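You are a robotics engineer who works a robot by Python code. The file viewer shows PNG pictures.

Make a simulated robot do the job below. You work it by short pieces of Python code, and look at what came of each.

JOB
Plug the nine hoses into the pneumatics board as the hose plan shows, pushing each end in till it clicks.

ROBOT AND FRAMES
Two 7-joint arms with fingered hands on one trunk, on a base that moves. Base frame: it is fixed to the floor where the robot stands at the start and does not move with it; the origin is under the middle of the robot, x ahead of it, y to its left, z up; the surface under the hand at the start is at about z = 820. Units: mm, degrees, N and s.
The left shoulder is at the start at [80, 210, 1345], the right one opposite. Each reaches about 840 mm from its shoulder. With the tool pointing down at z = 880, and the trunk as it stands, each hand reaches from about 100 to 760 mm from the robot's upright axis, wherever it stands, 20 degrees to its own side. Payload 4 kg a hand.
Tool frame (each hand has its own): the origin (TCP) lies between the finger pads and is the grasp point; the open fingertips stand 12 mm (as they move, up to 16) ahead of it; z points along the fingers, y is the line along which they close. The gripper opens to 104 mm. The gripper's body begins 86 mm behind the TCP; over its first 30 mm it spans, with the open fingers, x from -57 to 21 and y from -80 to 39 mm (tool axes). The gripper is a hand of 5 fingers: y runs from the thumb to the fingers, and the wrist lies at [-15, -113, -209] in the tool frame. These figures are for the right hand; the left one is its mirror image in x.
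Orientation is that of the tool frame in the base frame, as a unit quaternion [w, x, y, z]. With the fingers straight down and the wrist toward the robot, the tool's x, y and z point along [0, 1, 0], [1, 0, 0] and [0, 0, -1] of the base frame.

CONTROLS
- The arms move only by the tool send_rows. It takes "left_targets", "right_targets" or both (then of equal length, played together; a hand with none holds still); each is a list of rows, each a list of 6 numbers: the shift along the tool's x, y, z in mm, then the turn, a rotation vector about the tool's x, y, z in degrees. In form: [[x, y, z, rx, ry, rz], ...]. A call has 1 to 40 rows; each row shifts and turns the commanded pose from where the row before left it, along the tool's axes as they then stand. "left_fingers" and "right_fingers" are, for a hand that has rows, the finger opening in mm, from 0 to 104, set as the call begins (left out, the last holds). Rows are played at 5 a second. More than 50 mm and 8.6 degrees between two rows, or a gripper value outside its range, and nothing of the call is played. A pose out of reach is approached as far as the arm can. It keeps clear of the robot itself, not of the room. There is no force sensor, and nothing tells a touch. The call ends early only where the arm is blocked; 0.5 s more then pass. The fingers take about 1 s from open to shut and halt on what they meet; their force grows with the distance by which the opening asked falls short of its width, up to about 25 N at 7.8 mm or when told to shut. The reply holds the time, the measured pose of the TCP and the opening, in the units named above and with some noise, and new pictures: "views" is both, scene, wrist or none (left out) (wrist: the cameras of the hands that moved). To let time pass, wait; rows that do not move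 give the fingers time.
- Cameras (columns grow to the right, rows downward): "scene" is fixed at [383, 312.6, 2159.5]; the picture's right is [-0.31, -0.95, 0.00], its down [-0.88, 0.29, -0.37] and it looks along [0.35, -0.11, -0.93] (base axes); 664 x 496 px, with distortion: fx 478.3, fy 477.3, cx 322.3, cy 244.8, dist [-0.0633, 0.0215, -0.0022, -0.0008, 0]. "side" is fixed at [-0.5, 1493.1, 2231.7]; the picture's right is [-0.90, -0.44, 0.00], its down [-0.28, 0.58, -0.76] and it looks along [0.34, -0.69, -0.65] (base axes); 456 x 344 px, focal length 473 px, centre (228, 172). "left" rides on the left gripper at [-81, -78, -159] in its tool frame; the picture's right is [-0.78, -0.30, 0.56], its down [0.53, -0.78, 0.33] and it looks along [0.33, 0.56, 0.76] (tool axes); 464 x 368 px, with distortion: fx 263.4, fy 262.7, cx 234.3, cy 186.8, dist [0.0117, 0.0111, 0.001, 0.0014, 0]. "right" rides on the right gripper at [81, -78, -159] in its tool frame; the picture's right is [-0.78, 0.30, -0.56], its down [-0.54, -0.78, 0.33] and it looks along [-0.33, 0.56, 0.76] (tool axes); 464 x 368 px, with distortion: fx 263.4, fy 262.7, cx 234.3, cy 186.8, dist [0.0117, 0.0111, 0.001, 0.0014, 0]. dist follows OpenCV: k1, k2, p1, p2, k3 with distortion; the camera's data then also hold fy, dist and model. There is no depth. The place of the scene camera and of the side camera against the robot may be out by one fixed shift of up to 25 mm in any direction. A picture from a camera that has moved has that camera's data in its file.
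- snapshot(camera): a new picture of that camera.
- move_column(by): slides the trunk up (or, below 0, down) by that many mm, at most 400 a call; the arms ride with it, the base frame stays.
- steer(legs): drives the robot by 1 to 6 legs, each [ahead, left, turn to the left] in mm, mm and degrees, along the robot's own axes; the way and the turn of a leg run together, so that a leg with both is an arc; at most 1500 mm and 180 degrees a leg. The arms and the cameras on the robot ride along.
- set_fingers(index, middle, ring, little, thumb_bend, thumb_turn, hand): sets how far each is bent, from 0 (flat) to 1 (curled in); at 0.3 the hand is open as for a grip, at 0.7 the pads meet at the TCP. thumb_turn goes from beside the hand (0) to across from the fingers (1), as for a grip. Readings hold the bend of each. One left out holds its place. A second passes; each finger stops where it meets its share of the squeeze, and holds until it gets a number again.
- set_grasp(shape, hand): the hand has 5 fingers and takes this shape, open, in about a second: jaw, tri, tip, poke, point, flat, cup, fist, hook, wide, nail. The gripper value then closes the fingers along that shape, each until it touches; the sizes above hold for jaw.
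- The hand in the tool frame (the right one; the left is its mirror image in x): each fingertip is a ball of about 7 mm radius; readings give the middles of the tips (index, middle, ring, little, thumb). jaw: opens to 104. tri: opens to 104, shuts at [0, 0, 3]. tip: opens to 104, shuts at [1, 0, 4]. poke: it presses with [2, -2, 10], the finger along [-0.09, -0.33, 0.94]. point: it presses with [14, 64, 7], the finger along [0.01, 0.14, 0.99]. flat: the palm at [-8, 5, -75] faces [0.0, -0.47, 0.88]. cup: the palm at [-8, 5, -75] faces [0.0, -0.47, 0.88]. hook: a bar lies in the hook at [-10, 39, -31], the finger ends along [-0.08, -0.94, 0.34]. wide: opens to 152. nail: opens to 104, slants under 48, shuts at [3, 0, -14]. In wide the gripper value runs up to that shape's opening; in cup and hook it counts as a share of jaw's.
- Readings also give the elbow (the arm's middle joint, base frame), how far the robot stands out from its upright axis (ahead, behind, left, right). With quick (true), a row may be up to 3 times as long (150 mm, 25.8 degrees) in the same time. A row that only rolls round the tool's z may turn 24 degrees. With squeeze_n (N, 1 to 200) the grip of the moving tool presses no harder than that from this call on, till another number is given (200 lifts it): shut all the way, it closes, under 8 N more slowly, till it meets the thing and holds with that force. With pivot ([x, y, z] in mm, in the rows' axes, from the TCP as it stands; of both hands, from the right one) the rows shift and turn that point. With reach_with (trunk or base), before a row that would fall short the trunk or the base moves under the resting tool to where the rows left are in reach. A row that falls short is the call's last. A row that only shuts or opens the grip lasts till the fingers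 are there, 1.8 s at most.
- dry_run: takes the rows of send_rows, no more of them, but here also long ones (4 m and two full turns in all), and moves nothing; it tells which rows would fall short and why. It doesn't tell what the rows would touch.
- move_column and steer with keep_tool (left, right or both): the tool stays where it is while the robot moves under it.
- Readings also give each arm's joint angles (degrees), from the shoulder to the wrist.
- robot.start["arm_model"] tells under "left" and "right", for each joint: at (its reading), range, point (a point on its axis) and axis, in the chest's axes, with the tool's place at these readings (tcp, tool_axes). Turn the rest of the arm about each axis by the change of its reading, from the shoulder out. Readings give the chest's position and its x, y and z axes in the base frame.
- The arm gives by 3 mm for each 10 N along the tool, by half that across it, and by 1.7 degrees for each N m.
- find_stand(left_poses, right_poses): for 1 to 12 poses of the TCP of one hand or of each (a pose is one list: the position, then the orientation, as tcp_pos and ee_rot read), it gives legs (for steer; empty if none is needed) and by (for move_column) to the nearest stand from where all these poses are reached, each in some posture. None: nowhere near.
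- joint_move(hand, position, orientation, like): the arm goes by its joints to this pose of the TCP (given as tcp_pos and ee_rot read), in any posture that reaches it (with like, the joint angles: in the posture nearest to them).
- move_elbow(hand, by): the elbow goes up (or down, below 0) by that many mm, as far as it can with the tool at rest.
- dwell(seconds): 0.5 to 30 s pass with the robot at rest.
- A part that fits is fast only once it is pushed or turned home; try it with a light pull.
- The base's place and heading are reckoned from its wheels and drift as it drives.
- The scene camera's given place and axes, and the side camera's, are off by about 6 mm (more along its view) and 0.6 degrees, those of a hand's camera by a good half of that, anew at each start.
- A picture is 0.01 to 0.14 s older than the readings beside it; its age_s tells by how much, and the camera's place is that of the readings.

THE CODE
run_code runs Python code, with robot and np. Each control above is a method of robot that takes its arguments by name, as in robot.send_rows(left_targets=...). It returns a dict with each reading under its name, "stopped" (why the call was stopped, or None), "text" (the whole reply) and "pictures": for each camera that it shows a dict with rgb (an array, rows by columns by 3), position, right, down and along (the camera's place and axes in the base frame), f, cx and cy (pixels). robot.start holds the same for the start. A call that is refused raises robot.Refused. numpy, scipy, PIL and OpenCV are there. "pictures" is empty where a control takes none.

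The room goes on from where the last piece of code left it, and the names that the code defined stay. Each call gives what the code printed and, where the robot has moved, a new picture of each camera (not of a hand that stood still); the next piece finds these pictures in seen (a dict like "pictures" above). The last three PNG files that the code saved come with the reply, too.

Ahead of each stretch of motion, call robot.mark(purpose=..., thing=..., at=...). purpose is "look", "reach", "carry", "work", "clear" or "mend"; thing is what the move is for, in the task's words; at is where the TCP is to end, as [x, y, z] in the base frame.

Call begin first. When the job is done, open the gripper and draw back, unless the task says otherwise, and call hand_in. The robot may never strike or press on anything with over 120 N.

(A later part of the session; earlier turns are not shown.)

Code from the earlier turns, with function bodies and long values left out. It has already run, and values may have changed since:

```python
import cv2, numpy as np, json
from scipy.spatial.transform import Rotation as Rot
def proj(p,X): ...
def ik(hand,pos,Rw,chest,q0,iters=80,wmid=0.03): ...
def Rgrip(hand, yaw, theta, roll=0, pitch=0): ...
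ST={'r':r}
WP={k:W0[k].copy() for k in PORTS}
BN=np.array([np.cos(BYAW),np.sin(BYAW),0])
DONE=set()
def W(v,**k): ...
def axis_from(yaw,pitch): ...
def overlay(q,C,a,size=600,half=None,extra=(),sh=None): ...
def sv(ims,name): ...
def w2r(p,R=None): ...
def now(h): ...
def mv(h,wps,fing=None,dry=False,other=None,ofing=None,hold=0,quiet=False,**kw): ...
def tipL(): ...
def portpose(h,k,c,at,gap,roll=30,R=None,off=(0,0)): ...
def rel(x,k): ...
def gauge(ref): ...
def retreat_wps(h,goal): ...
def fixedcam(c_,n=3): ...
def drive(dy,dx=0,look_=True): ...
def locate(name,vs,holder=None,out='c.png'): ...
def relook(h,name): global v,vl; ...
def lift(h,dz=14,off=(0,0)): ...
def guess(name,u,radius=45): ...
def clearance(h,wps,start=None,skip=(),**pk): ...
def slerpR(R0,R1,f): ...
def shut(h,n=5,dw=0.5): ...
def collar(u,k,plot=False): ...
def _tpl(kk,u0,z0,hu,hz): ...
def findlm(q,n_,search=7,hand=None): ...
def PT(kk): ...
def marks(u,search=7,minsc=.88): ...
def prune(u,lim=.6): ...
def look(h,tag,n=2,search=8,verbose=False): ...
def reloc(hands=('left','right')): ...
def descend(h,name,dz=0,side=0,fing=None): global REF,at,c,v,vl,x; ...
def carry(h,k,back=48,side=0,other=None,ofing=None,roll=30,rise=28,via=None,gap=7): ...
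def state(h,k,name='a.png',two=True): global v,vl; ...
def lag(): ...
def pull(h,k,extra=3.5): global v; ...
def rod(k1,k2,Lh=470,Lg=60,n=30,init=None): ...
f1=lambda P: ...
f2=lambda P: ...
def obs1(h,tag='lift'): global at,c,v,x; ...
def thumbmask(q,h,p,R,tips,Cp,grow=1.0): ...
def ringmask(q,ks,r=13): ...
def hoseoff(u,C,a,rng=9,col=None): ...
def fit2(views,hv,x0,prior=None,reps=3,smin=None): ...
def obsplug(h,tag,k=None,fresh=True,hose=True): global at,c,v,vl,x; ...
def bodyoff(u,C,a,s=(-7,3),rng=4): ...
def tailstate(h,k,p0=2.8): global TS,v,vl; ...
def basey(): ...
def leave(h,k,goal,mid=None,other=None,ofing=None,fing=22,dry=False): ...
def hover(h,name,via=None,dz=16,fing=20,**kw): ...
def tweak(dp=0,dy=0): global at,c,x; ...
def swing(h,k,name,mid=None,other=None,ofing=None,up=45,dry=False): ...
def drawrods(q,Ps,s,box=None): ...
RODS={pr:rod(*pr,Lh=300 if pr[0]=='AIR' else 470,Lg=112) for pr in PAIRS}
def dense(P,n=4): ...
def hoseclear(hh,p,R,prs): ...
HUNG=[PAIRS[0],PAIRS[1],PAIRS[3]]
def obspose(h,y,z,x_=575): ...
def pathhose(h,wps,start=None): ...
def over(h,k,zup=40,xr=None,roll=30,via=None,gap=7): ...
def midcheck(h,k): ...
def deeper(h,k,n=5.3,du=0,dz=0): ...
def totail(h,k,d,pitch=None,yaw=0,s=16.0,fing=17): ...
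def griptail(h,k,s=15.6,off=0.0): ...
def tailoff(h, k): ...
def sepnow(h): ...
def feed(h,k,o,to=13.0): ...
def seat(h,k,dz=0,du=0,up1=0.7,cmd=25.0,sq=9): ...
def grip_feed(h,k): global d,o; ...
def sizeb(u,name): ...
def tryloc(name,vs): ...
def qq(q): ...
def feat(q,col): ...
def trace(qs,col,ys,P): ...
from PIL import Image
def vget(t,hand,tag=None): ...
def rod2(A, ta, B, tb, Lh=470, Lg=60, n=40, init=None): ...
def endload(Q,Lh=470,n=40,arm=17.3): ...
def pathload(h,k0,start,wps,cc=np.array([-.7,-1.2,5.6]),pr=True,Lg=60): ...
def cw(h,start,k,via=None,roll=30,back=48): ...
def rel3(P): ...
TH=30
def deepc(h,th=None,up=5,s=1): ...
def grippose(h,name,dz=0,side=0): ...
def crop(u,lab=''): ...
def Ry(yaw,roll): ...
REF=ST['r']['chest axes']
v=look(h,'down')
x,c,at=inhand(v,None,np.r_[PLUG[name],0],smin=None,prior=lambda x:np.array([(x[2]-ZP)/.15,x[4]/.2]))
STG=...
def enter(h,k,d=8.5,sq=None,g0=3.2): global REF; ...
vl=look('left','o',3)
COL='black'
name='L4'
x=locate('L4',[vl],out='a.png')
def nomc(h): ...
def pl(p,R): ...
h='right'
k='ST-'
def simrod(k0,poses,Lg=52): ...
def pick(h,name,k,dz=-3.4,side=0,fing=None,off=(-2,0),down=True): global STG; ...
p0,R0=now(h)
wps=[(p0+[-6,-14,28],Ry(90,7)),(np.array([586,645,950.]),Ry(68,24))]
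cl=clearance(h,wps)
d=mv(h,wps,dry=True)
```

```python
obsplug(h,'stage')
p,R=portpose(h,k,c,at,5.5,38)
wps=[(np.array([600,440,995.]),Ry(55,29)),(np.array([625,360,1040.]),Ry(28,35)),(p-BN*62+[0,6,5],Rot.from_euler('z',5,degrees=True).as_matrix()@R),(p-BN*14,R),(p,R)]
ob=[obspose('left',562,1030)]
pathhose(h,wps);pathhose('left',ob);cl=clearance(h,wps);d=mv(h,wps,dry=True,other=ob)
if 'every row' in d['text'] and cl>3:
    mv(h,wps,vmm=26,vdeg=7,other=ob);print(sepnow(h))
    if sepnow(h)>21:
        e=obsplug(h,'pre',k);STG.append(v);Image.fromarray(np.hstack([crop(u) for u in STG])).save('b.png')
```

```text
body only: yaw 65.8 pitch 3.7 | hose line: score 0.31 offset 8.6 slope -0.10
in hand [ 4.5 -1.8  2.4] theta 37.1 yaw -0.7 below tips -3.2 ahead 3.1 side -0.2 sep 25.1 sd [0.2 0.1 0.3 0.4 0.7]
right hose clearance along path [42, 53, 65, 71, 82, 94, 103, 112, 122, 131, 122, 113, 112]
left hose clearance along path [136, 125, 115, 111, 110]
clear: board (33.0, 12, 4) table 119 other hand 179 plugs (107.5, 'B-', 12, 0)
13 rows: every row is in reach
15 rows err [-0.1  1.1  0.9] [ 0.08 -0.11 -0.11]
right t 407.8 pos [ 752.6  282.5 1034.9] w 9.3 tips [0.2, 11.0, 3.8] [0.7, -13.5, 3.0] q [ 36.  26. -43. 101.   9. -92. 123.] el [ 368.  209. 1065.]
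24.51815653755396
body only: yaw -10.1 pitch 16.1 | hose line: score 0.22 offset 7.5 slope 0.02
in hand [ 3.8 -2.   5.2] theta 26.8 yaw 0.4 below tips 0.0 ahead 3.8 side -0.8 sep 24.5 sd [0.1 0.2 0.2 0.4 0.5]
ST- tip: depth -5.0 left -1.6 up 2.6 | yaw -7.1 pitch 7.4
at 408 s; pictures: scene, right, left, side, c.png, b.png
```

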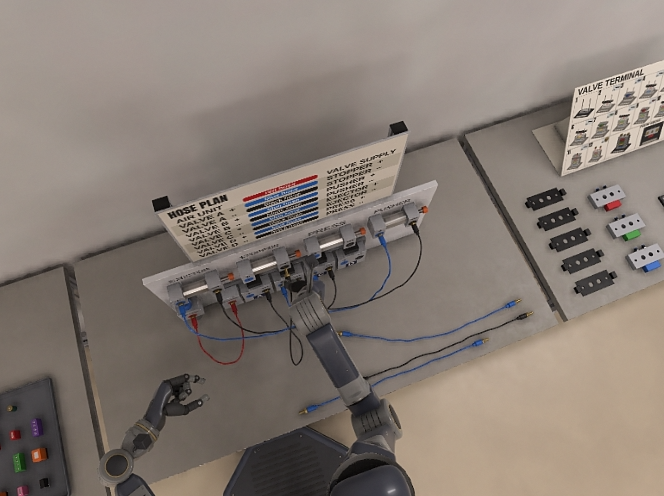

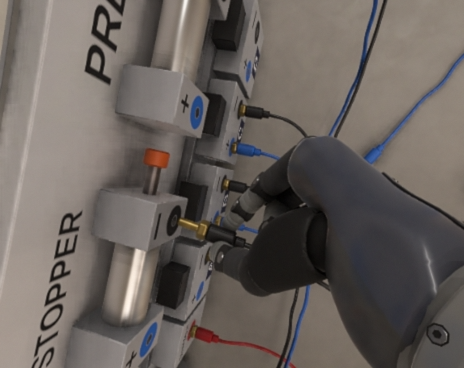

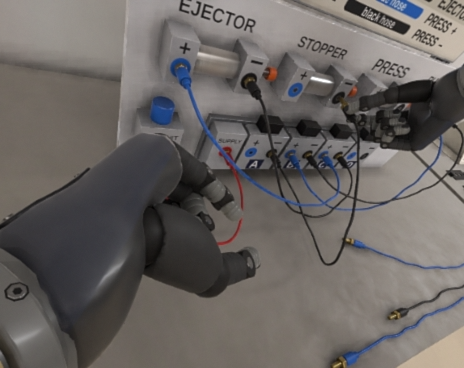

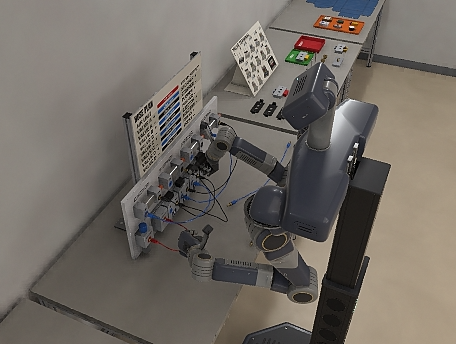

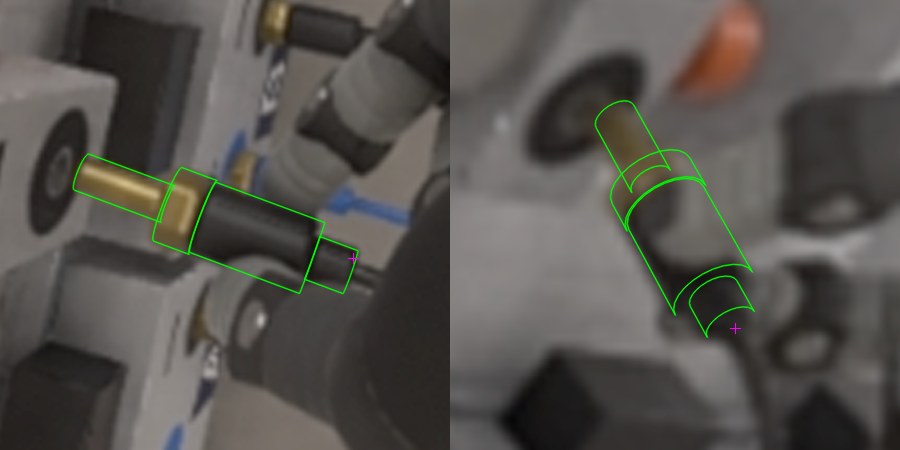

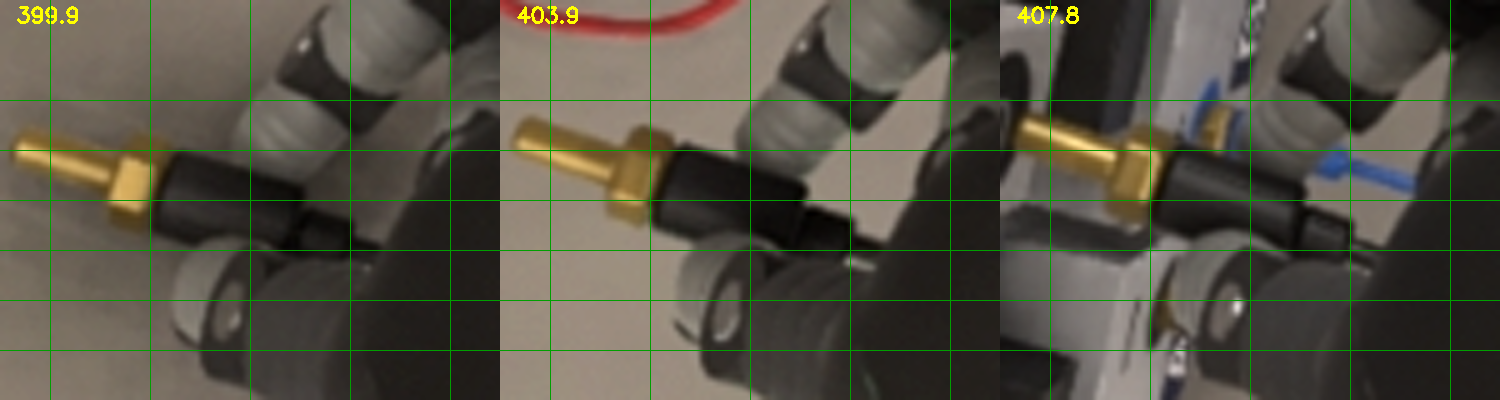

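```python
p0,R0=now(h);p1,R1=portpose(h,k,c,at,4.5,R=R0)
mv(h,[(p1,R1)],vmm=4,vdeg=4,ease=False,hold=0)
e=obsplug(h,'pre',k)
def zz(u,X,r=22,s=13,g=1.6):
    uv=proj(W(u),X)[0];im=cv2.getRectSubPix(np.ascontiguousarray(u['rgb']).astype(np.float32),(2*r+1,2*r+1),(float(uv[0]),float(uv[1])))
    return cv2.resize(np.clip(255*(im/255)**.75*g*.8,0,255).astype(np.uint8),None,fx=s,fy=s,interpolation=cv2.INTER_CUBIC),uv
def chk(u,x,r=22,s=13):
    im,uv=zz(u,x[:3],r,s);im2=im.copy();a=axis_from(*x[3:5])
    pts=proj(W(u),np.array([x[:3]+a*t for t in(tipL(),16.8,10.2,0,-10.2,-17.3,-25)]))
    for q_ in pts: cv2.circle(im2,tuple(int(t) for t in((q_-uv+r+.5)*s)),3,(0,255,0),-1)
    q_=proj(W(u),WP[k])[0];cv2.circle(im2,tuple(int(t) for t in((q_-uv+r+.5)*s)),3,(255,0,0),-1)
    return im2
Image.fromarray(np.hstack([zz(vl,x[:3])[0],chk(vl,x)])).save('a.png')
```

```text
3 rows err [-1.   1.2  0.9] [ 0.12  0.25 -0.23]
right t 408.9 pos [ 752.1  280.  1037.6] w 9.3 tips [0.2, 11.0, 3.8] [0.7, -13.5, 3.0] q [ 35.  34. -42.  96.  19. -99. 117.] el [ 398.  191. 1088.]
body only: yaw -4.8 pitch 9.6 | hose line: score 0.39 offset 9.0 slope 0.10
in hand [ 3.8 -3.3  5.6] theta 26.1 yaw 2.5 below tips 0.5 ahead 3.9 side -2.0 sep 24.5 sd [0.1 0.1 0.2 0.3 0.5]
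ST- tip: depth -5.3 left 0.8 up 0.3 | yaw -2.2 pitch -1.0
at 409 s; pictures: scene, right, side, c.png, a.png
```

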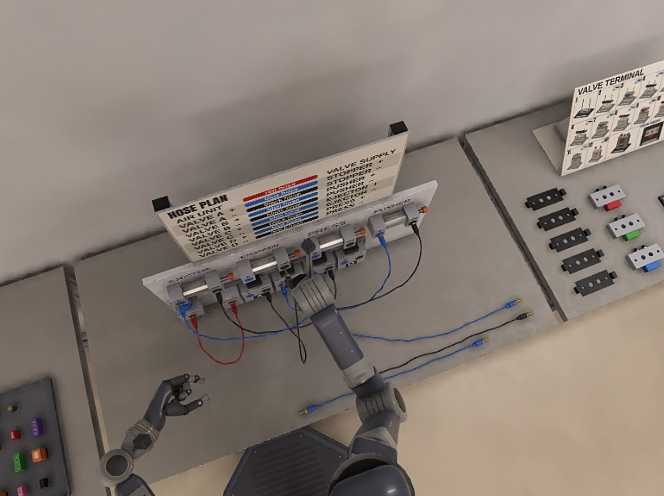

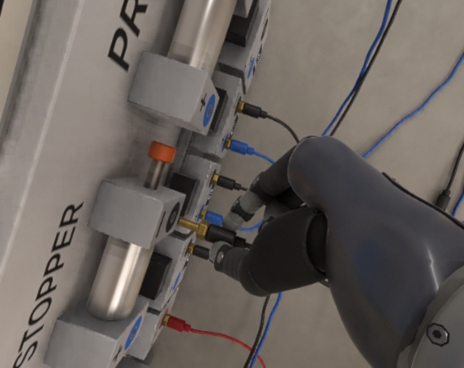

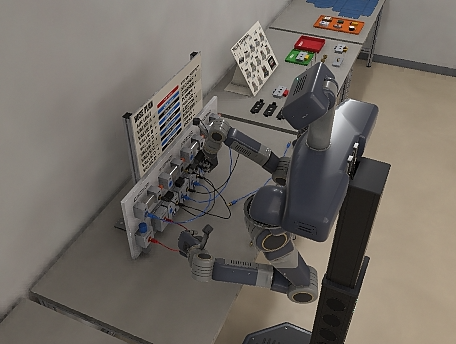

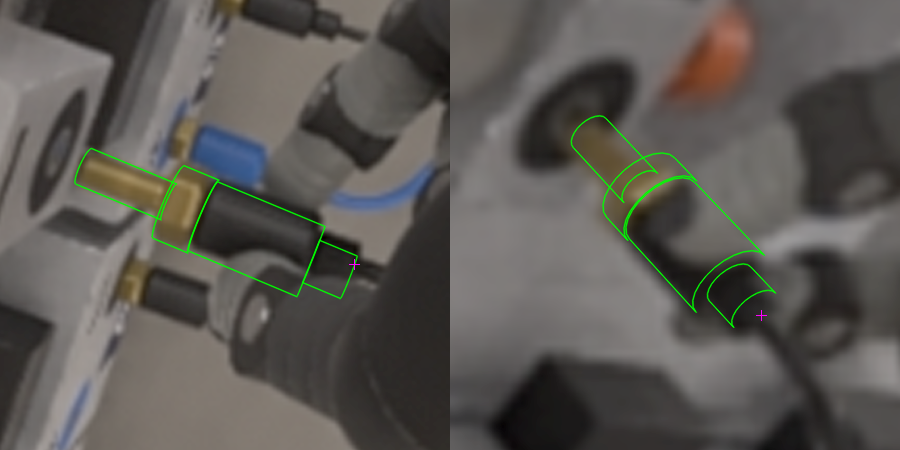

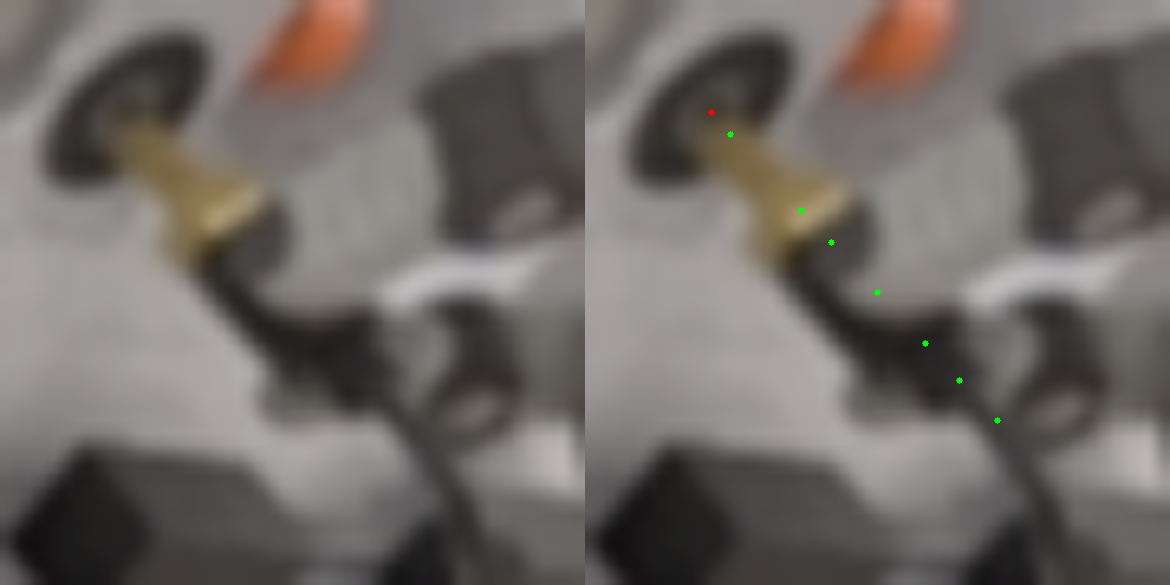

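```python
tweak(dp=1.1,dy=2.2);rel(x,k)
sv([overlay(W(u),x[:3],axis_from(*x[3:]),450) for u in(v,vl)],'c.png')
d=enter(h,k,9.2)
```

```text
ST- tip: depth -5.3 left 0.8 up 0.3 | yaw -0.0 pitch 0.1
5 rows err [-1.9  0.4 -0.2] [ 0.08 -0.11 -0.01]
ST- depth 5.1 | tips behind centre 2.4 left 0.0 up -0.1 sep 24.6 tilt x1e4: 7  side 2 [208.5, 502.2, 1346.2]
  hose line score 0.47 -> tail up -1.3 (pitch 1.7) slope -0.24
at 410 s; pictures: scene, right, side, c.png, a.png
```

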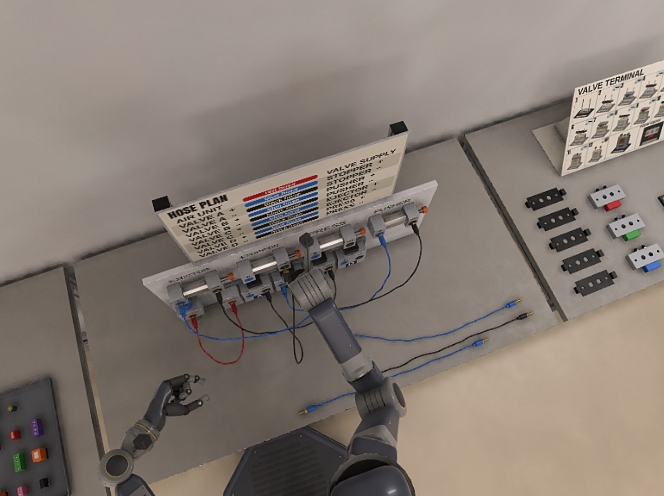

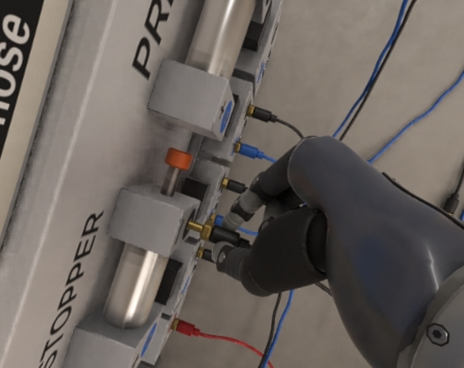

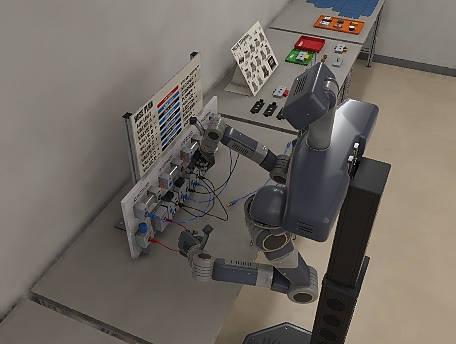

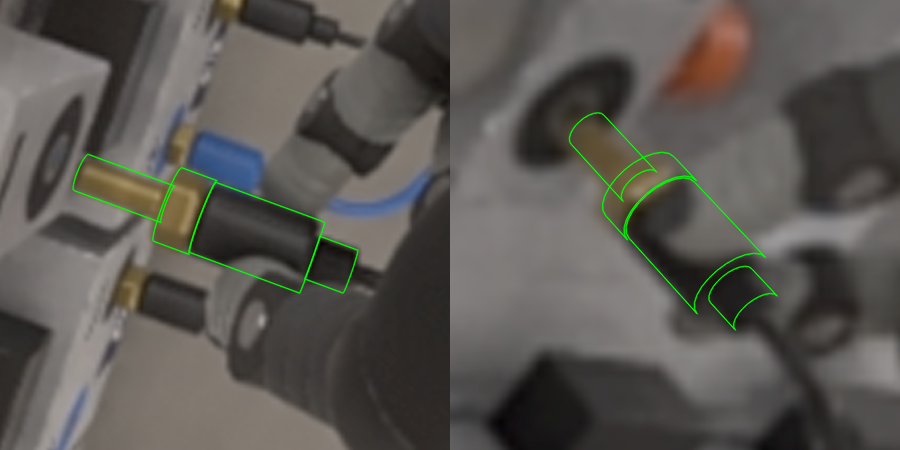

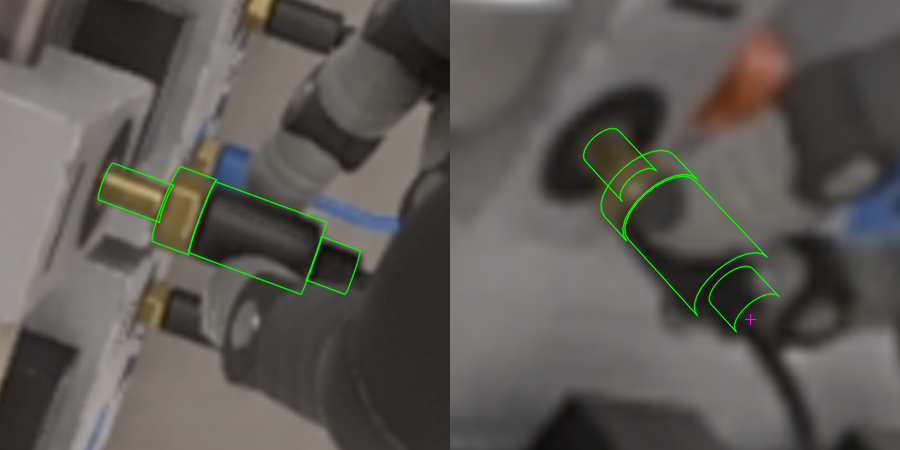

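```python
d=deeper(h,k,3.0,du=0,dz=1.0)
if d>6.3: d=totail(h,k,d,yaw=0)
```

```text
2 rows err [ 1.4  0.2 -0.5] [ 0.15 -0.06 -0.04]
ST- depth 8.5 | tips behind centre 1.8 left -0.5 up 1.1 sep 24.0 tilt x1e4: 5  side 1 [208.8, 502.2, 1346.2]
  hose line score 0.39 -> tail up -1.1 (pitch 1.4) slope -0.24
ST- depth 8.4 yaw -1.0 pitch 1.5 (scores 0.48 0.50) | tips behind 16.5 left -0.1 up -0.3 -> off pinch plane -0.2 sep 32.8 | vs axis left 0.6 up -1.4 tilt x1e4: 1  side -1 [209.7, 502.6, 1344.5]
at 413 s; pictures: scene, right, side, a.png
```

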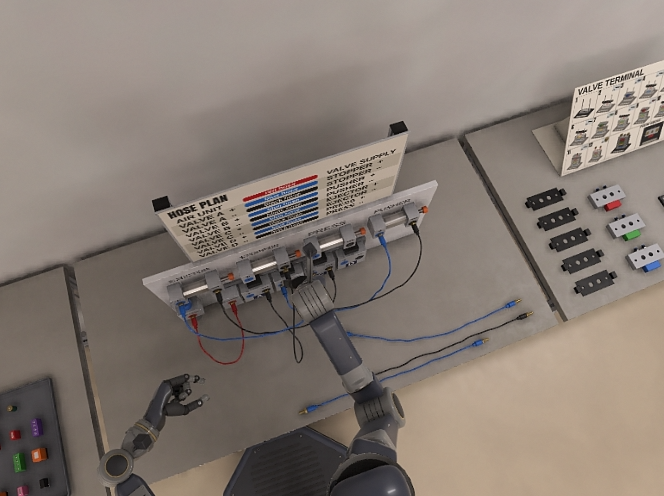

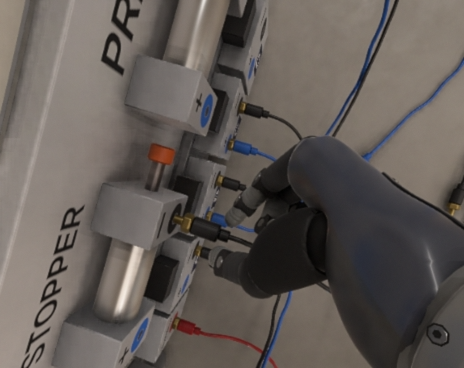

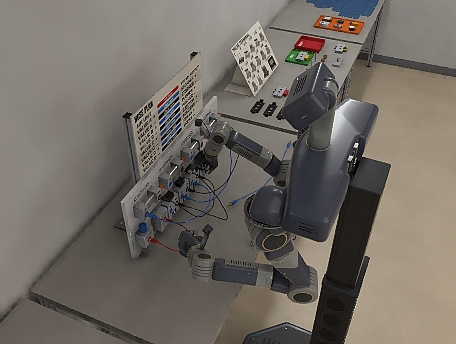

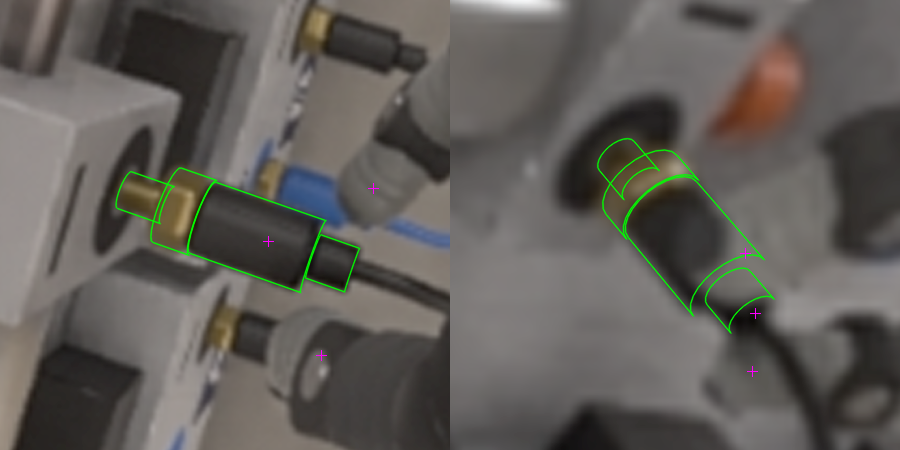

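```python
print(grip_feed(h,k))
```

```text
fix [0.9 0.1 0.2]
1 rows err [-0.7 -1.1 -0.4] [-0.05 -0.21  0.09]
ST- depth 8.5 | tips behind centre 15.5 left 0.6 up -2.4 sep 17.9 tilt x1e4: 6  side 2 [208.2, 502.2, 1344.4]
  hose line score 0.47 -> tail up -2.0 (pitch 2.7) slope -0.06
  tail off axis: left 0.3 up -2.4 (scores 0.43 0.47)
use [ 0.5 -2.2]
2 rows err [-1.  -0.7  0.9] [ 0.02  0.14 -0.14]
ST- depth 9.5 | tips behind centre 16.0 left -0.2 up 0.6 sep 17.8 tilt x1e4: 11  side 3 [208.0, 502.0, 1345.4]
  hose line score 0.46 -> tail up 1.0 (pitch -1.4) slope -0.02
  tail off axis: left -0.3 up -0.7 (scores 0.45 0.45)
True
at 416 s; pictures: scene, right, side, a.png
```

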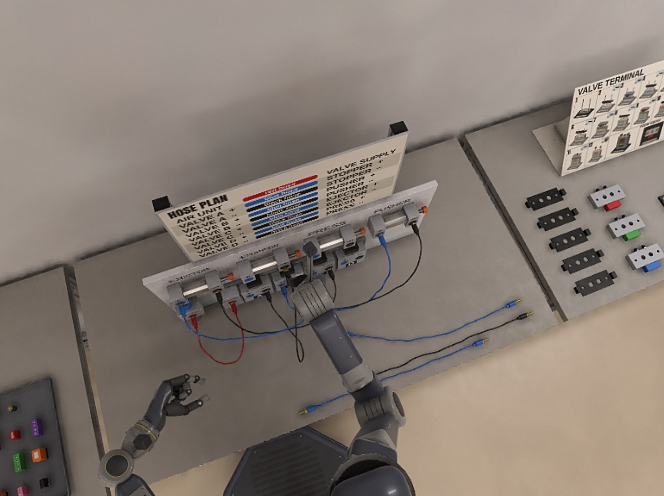

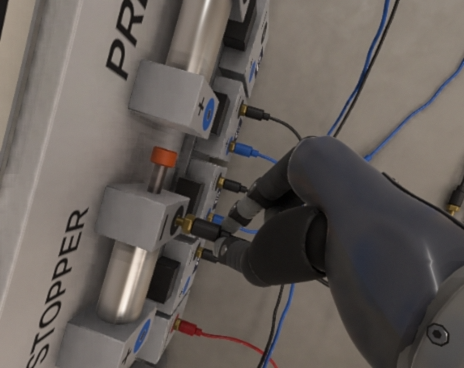

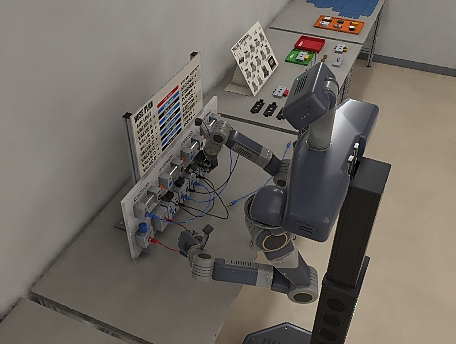

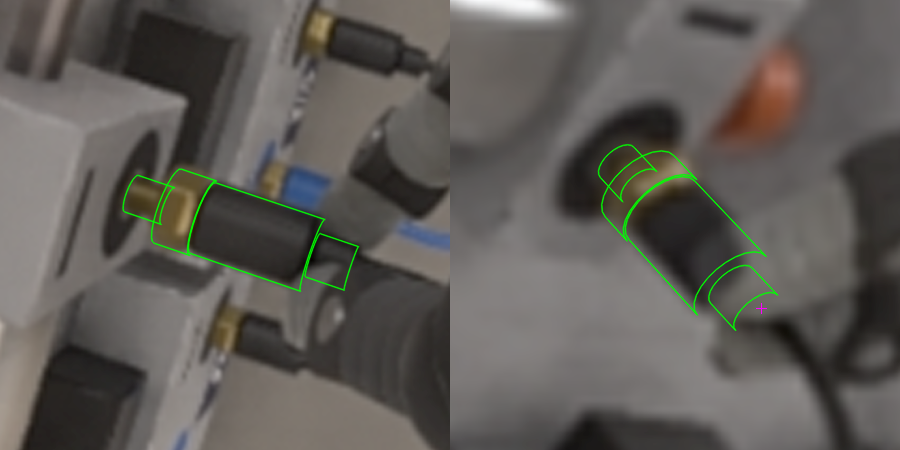

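```python
d=seat(h,k,dz=0.0,du=0.4,up1=0.6)
if d>14.6: d=pull(h,k,3);print(DONE,sepnow(h))
```

```text
push 13.7 lateral [-0.   0.4  0. ]
ST- depth 15.3 | tips behind centre 14.6 left -0.5 up -0.7 sep 18.1 tilt x1e4: 37  side 2 [205.8, 501.5, 1343.8]
  hose line score 0.44 -> tail up -0.8 (pitch 1.2) slope 0.02
4 rows err [12.1  3.4  0.5] [ 0.11 -1.03 -0.15]
after pull ST- 15.2 4 tilt x1e4: -13  side 0 [211.5, 503.1, 1345.4]
{'PU+', 'B+', 'EJ+', 'AIR', 'PU-', 'C-', 'SUP', 'EJ-', 'ST-', 'B-', 'C+', 'A-'} 17.53767373399334
at 418 s; pictures: scene, right, side, a.png
```

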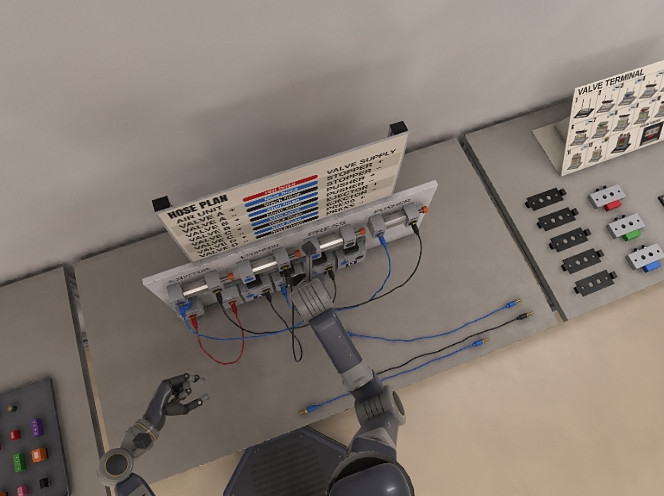

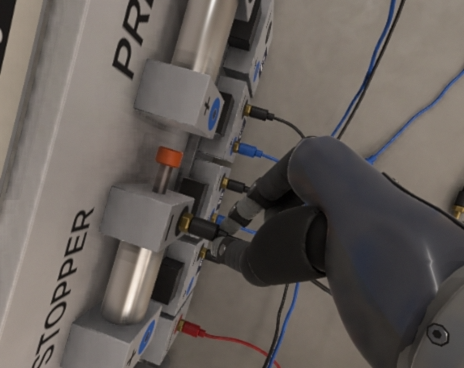

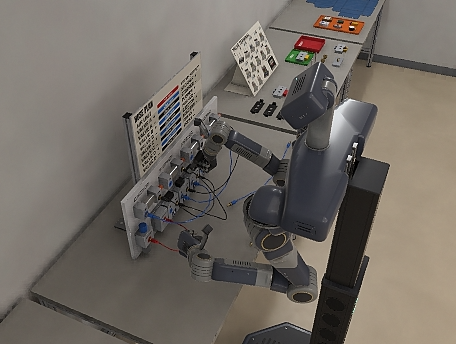

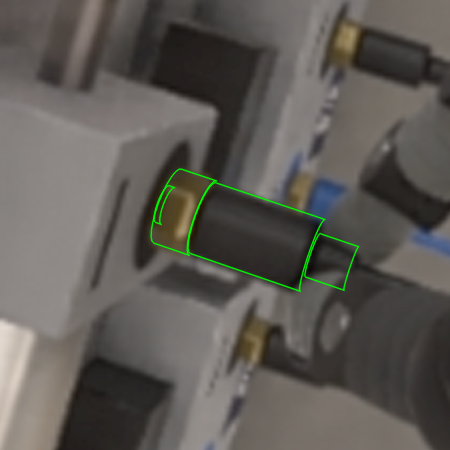

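```python
HUNG.append(('A-','ST-'))
vl=look('left','o',4);COL='blue';name='L7';k='D+'
guess('L7',vl);x=locate('L7',[vl],out='c.png')
for by in (240,290,340,400):
    ch=np.array([200,by,1345.]);out=[]
    for lab,hh,(p,R),q0 in [('pick','right',grippose('right','L7'),[20,-10,-20,85,15,-35,20]),('D+','right',portpose('right','D+',*nomc('right'),-7,17),[14,20,-45,82,-10,-78,142]),('obs','left',obspose('left',400,955),ST['r']['left_joint angles'])]:
        q,e,er,el=ik(hh,p,R,ch,q0);out.append('%s %s e%.0f/%.0f el%s'%(lab,np.round(q).astype(int),e,er,np.round(el-ch*[1,1,0]).astype(int)))
    print(by,*out,sep='\n    ')
cols=[(0,255,255),(255,255,0),(0,255,0),(255,0,255),(255,128,0),(255,255,255)]
Ps=[(RODS[p_],c_) for p_,c_ in zip(HUNG,cols)]
Image.fromarray(drawrods(W(vl),Ps,4.5,(170,60,464,300))).save('a.png')
qs=fixedcam('scene',3);Image.fromarray(drawrods(qs,Ps,4.5,(160,210,450,390))).save('b.png')
```

```text
guess L7 [627.5 178.7 827.   66. ]
plug [629.23 183.21 827.    63.59  -0.02] sd [0.19 0.34 0.15 1.02 0.2 ] rms 5.2
L7 moved by [ 1.8  4.5 -0.  -2.4]
240
    pick [ 19 -14 -33  88 -16 -33  57] e0/0 el[  -8 -193 1057]
    D+ [-35  27  20  69 -37 -76 120] e0/0 el[ 170 -140 1068]
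    obs [ 15 -11  18  96  68 -80 -20] e0/0 el[   8  183 1054]
290
    pick [ 17 -15 -21  91  -1 -32  38] e0/0 el[ -16 -190 1060]
    D+ [-24  23  12  73 -32 -75 116] e0/0 el[ 166 -168 1061]
    obs [ 13 -15   9 100  68 -70 -17] e0/0 el[ -17  183 1061]
340
    pick [ 17 -15 -11  91  15 -34  20] e0/0 el[ -15 -187 1060]
    D+ [-12  21   5  75 -27 -74 111] e0/0 el[ 163 -192 1057]
    obs [ 13 -18  -1 102  64 -60 -14] e0/0 el[ -32  183 1067]
400
    pick [ 19 -12   0  90  29 -40   2] e0/0 el[  -2 -184 1056]
    D+ [  2  20  -1  76 -22 -71 103] e0/0 el[ 161 -214 1056]
    obs [ 13 -19 -13 102  58 -49  -7] e0/0 el[ -39  187 1069]
at 418 s; pictures: c.png, a.png, b.png
```

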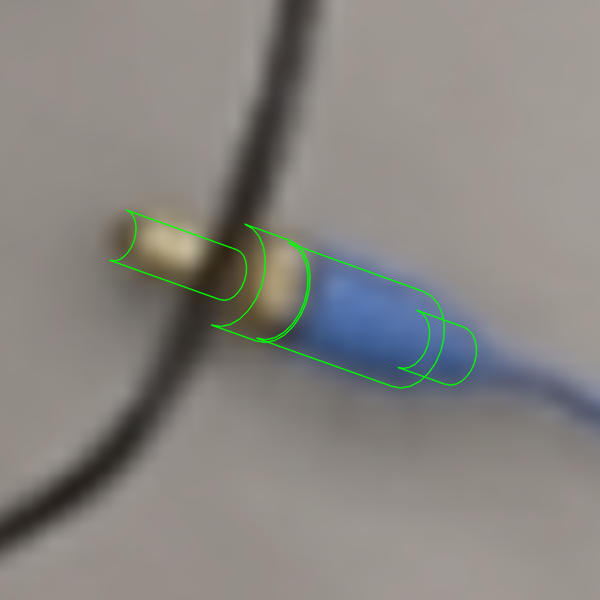

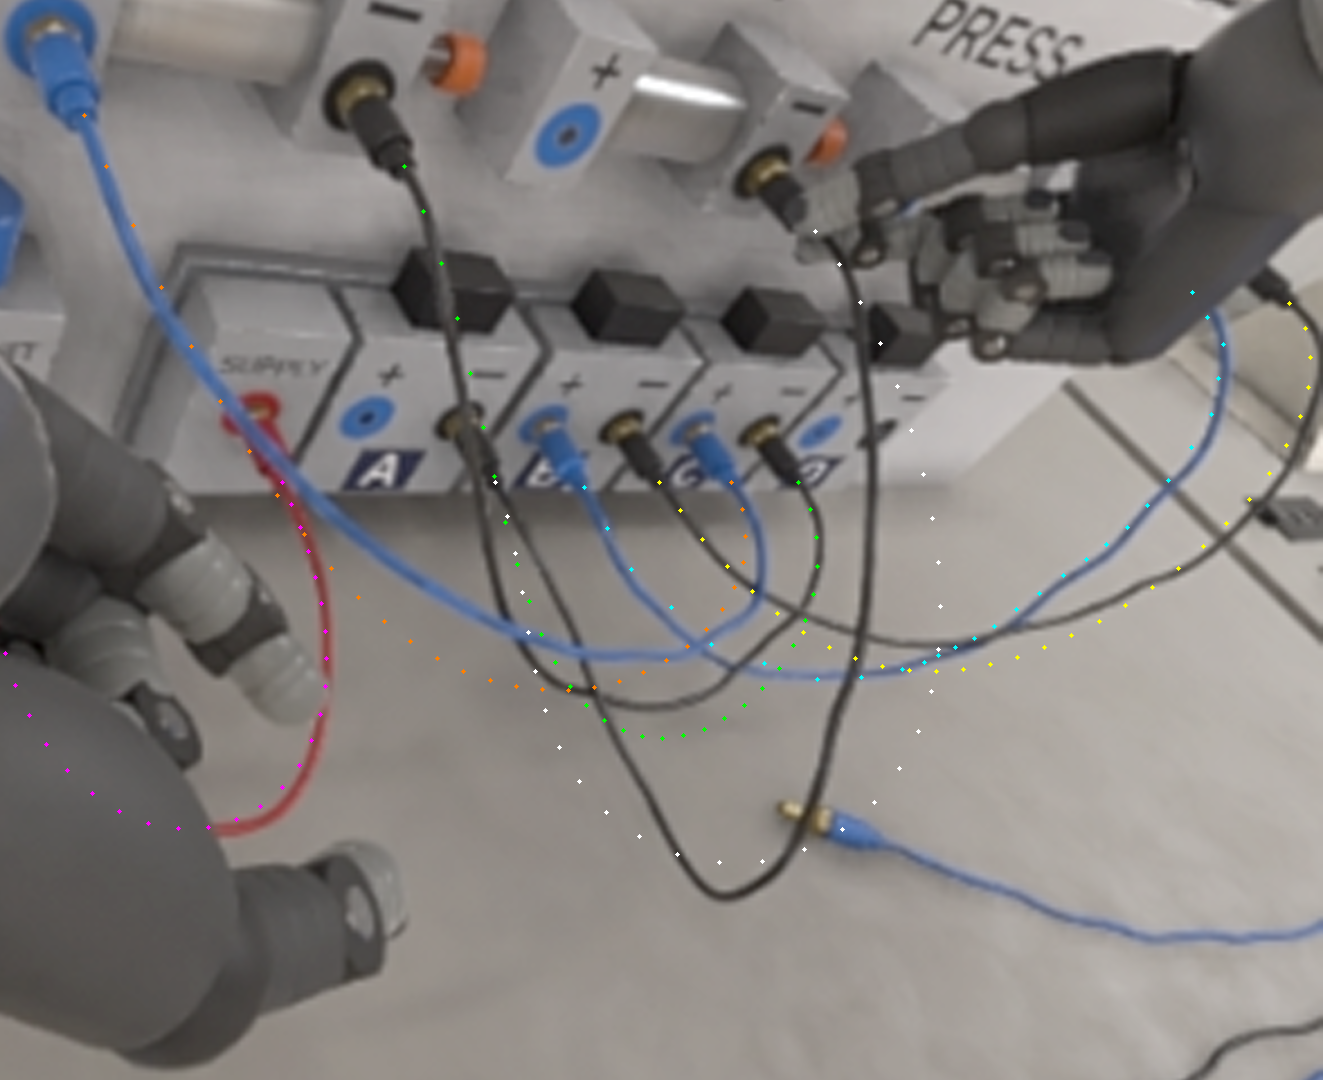

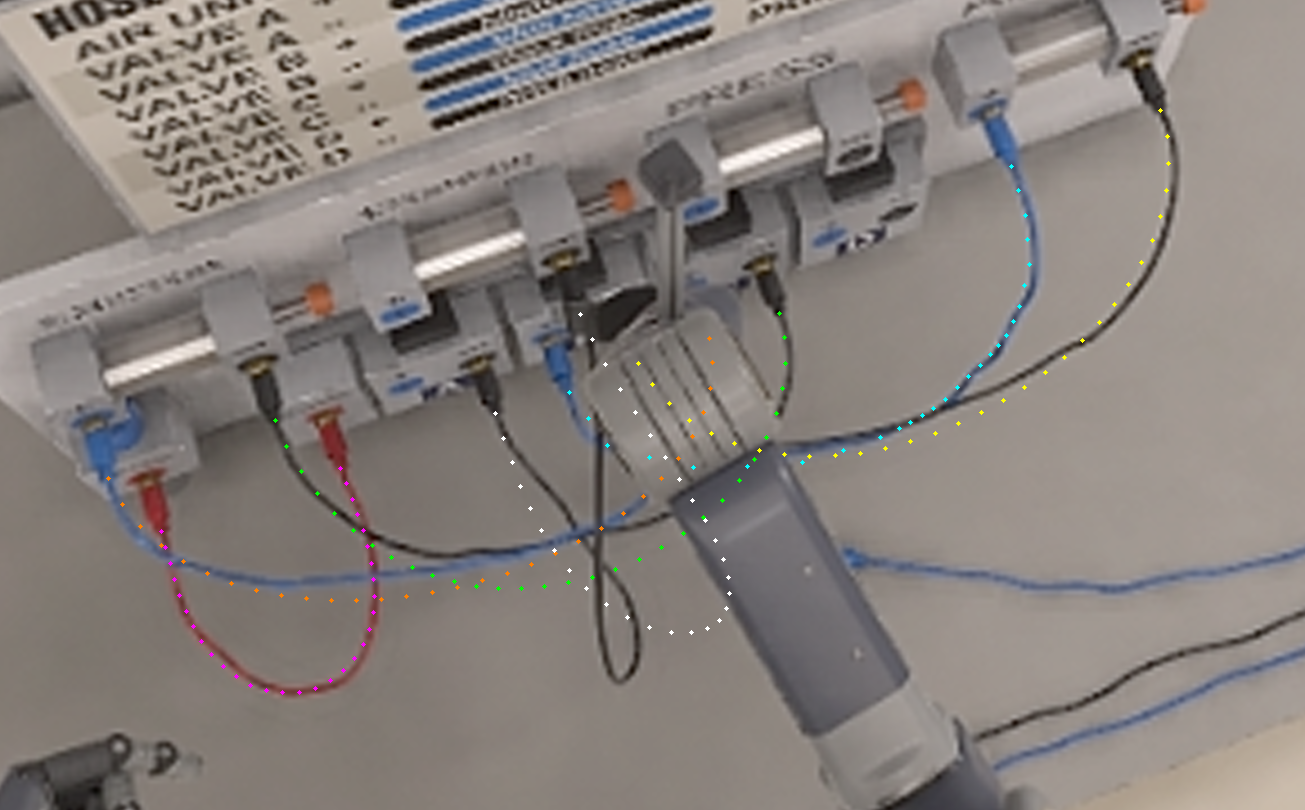

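```python
R0=now(h)[1];Rg=Rgrip(h,52,TH,10);goal=(np.array([605,250,985.]),Rg)
w=retreat_wps(h,goal);wps=w[:2]+[(np.array([665,250,1050.]),slerpR(R0,Rg,.4)),goal]
ob=[obspose('left',485,958)]
pathhose(h,wps);pathhose('left',ob);cl=clearance(h,wps,skip=('ST-',));d=mv(h,wps,dry=True,other=ob)
if 'every row' in d['text'] and cl>3:
    robot.mark(purpose='reach',thing='free blue hose end for valve D +',at=[float(t) for t in w2r(grippose(h,name)[0])])
    mv(h,wps,fing=19,other=ob,squeeze_n=5)
    vs=drive(-85,dx=200-basey()[0]);print(basey(),now(h)[0],now('left')[0]);tryloc(name,vs[::-1])
```

```text
right hose clearance along path [8, 29, 36, 41, 44, 43, 41, 38, 33, 28, 25]
left hose clearance along path [103, 92, 80, 73, 71]
clear: board (31.4, 0, 4) table 153 other hand 283 plugs (115.4, 'B-', 0, 0)
11 rows: every row is in reach
11 rows err [-4.3  1.2  0.8] [0.36 0.11 0.09]
right t 421.1 pos [595.2 243.4 985.8] w 18.4 tips [-0.8, 15.8, 3.4] [0.2, -17.3, 2.8] q [ 69. -15. -37. 122.  14. -79.  16.] el [ 241.  376. 1060.]
base [199.8, 416.6, -1.2] t 422.7
epoch 12 [ 0.67 -2.98  1.76] was [ 0.41 -4.35  1.75] [20, 11] max res 1.13
[200.47334836 413.61795906   0.        ] [598.21699805 161.14486955 985.54187522] [570.69765563 396.62253717 959.84632295]
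plug [629.29 183.51 827.    64.41   0.01] sd [0.14 0.2  0.15 0.54 0.2 ] rms 7.1
L7 moved by [0.1 0.3 0.  0.8]
at 423 s; pictures: scene, right, left, side, a.png
```

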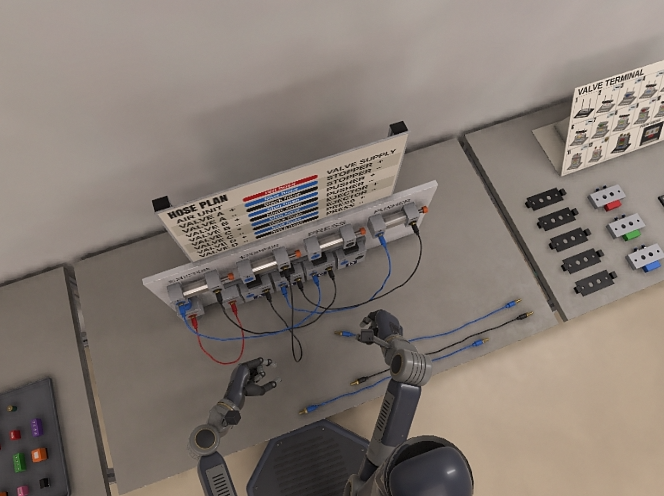

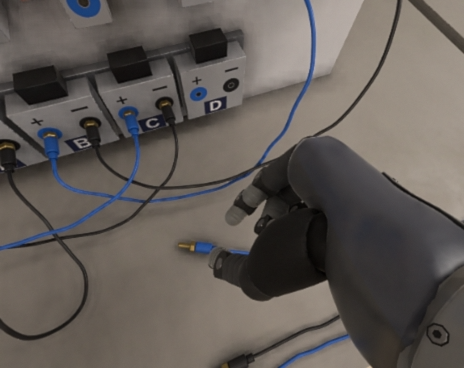

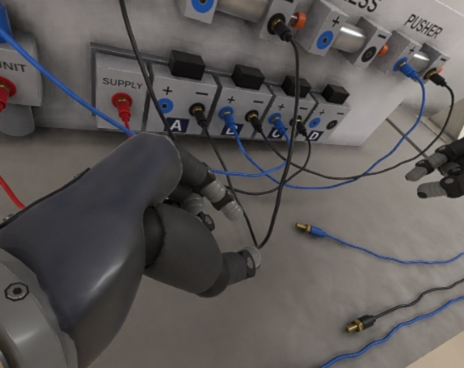

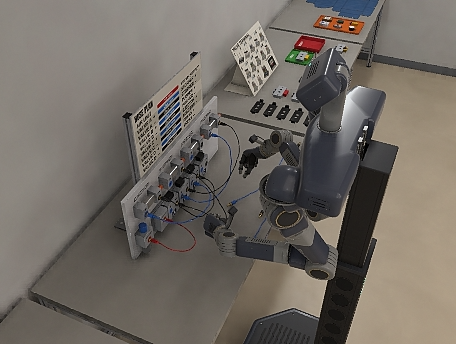

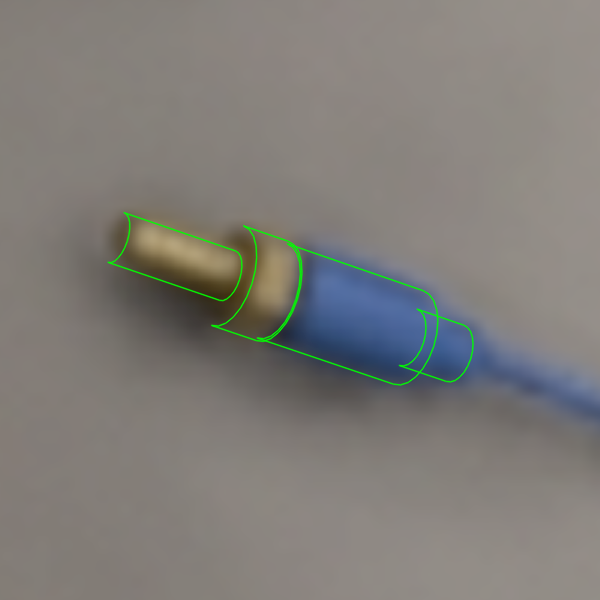

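```python
p,R=grippose(h,name,16);p0,R0=now(h)
wps=[(p+[-12,-6,45],R),(p,R)]
pathhose(h,wps);print(hoseclear(h,*grippose(h,name),HUNG));cl=clearance(h,wps);d=mv(h,wps,dry=True)
if 'every row' in d['text'] and cl>3:
    mv(h,wps,fing=19,squeeze_n=5);relook(h,name)
```

```text
right hose clearance along path [87, 77, 54, 35, 27, 23]
[(22, 'B-', 3), (31, 'B+', 2), (71, 'C-', 2)]
clear: board (151.7, 5, 3) table 17 other hand 171 plugs (114.6, 'C-', 5, 3)
6 rows: every row is in reach
6 rows err [-0.9  2.7  0.2] [ 0.16  0.08 -0.3 ]
right t 424.3 pos [618.9 171.5 848.4] w 18.4 tips [-0.8, 15.8, 3.4] [0.2, -17.3, 2.8] q [ 66. -16. -31.  93.  30. -51. -15.] el [ 228.  290. 1062.]
plug [629.6  183.9  827.01  64.17   0.06] sd [0.08 0.04 0.15 0.23 0.19] rms 7.3
L7 moved by [ 0.3  0.4  0.  -0.2]
at 424 s; pictures: scene, right, side, c.png
```

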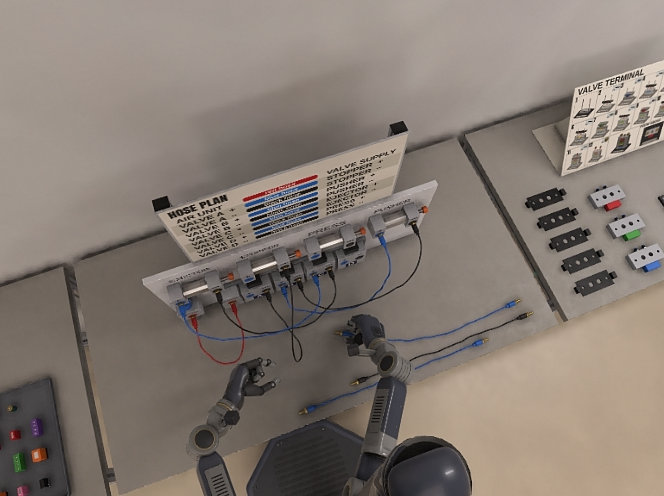

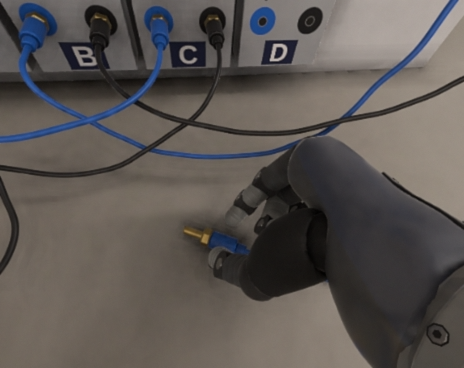

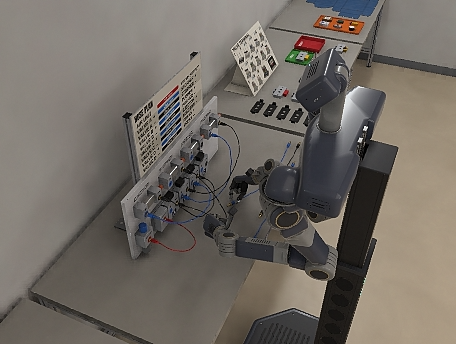

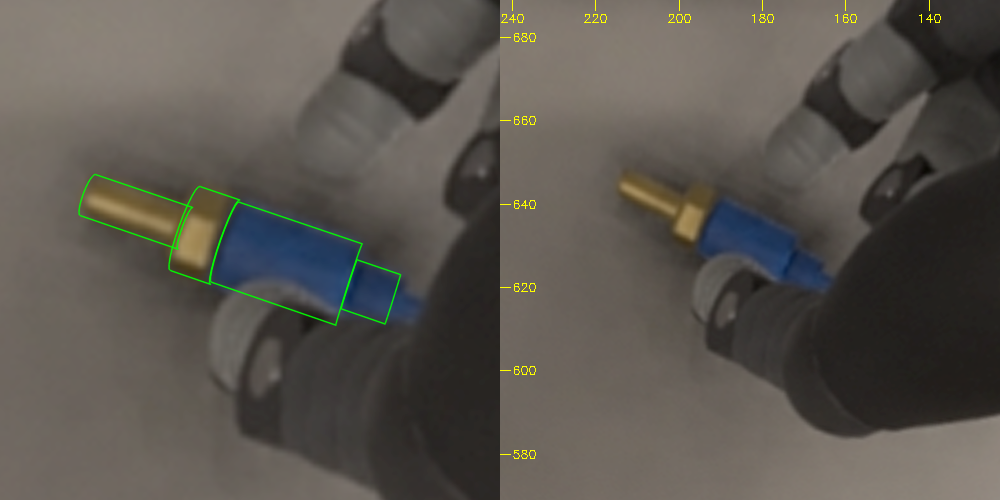

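```python
print(pick(h,name,k,dz=-3.2,off=(-1,4)))
for pr in HUNG[:2]: P=RODS[pr];print(pr,np.round(P[(P[:,1]<230)&(P[:,1]>20)][::2]).astype(int).tolist())
```

```text
3 rows err [2.2 0.9 3.1] [ 0.12 -0.25 -0.08]
right t 425.2 pos [622.3 170.  832.1] w 18.6 tips [1.6, 15.0, 4.4] [0.2, -17.3, 2.8] q [ 66. -16. -31.  90.  32. -48. -17.] el [ 232.  288. 1063.]
tilt x1e4: 4  side -2 [202.6, 415.7, 1345.1]
tcp [ 1.8 -0.5  3. ] z 832.0
plug [629.55 183.66 827.1   64.42  -0.1 ] sd [0.08 0.03 0.14 0.18 0.19] rms 8.3
in hand [ 1.2 -2.3  6.5] theta 30.2 yaw -0.4 below tips 2.4 ahead 1.7 side -1.2 sep 32.3
height 832.1 touch 4.0
1 rows err [-0.1  1.   1. ] [-0.04 -0.13  0.11]
tilt x1e4: 6  side -4 [202.3, 416.0, 1345.1]
right t 427.0 pos [621.1 170.1 831.8] w 10.1 tips [1.6, 12.4, 4.2] [0.0, -11.3, 3.1] q [ 66. -16. -31.  90.  32. -47. -17.] el [ 231.  290. 1063.]
[0.65, 0.96, 0.98, 0.99, 0.66, 1.0]
tilt x1e4: 2  side -1 [202.8, 415.6, 1345.0]
3 rows err [-2.4  1.2 -3.4] [0.16 0.63 0.07]
right t 428.0 pos [617.9 175.4 843.4] w 10.5 tips [1.6, 12.4, 4.2] [0.0, -11.3, 3.1] q [ 66. -17. -31.  93.  30. -49. -15.] el [ 227.  295. 1065.]
plug [628.93 187.27 838.06  65.02  -0.18] sd [0.16 0.05 0.29 0.33 0.36] rms 7.8
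in hand [1.5 0.2 6.4] theta 30.2 yaw -0.9 below tips 2.0 ahead 2.0 side -0.4 sep 23.7
True
('B+', 'PU+') [[774, 38, 1035], [746, 39, 1028], [724, 43, 1007], [710, 50, 978], [701, 59, 955], [698, 68, 937], [694, 81, 916], [689, 96, 897], [687, 111, 883], [686, 125, 874], [685, 161, 866], [694, 221, 868]]
('B-', 'PU-') [[705, 226, 891], [690, 199, 885], [680, 170, 883], [674, 139, 884], [672, 108, 890], [673, 79, 901], [677, 51, 915], [683, 26, 933]]
at 428 s; pictures: scene, right, side, c.png, a.png
```

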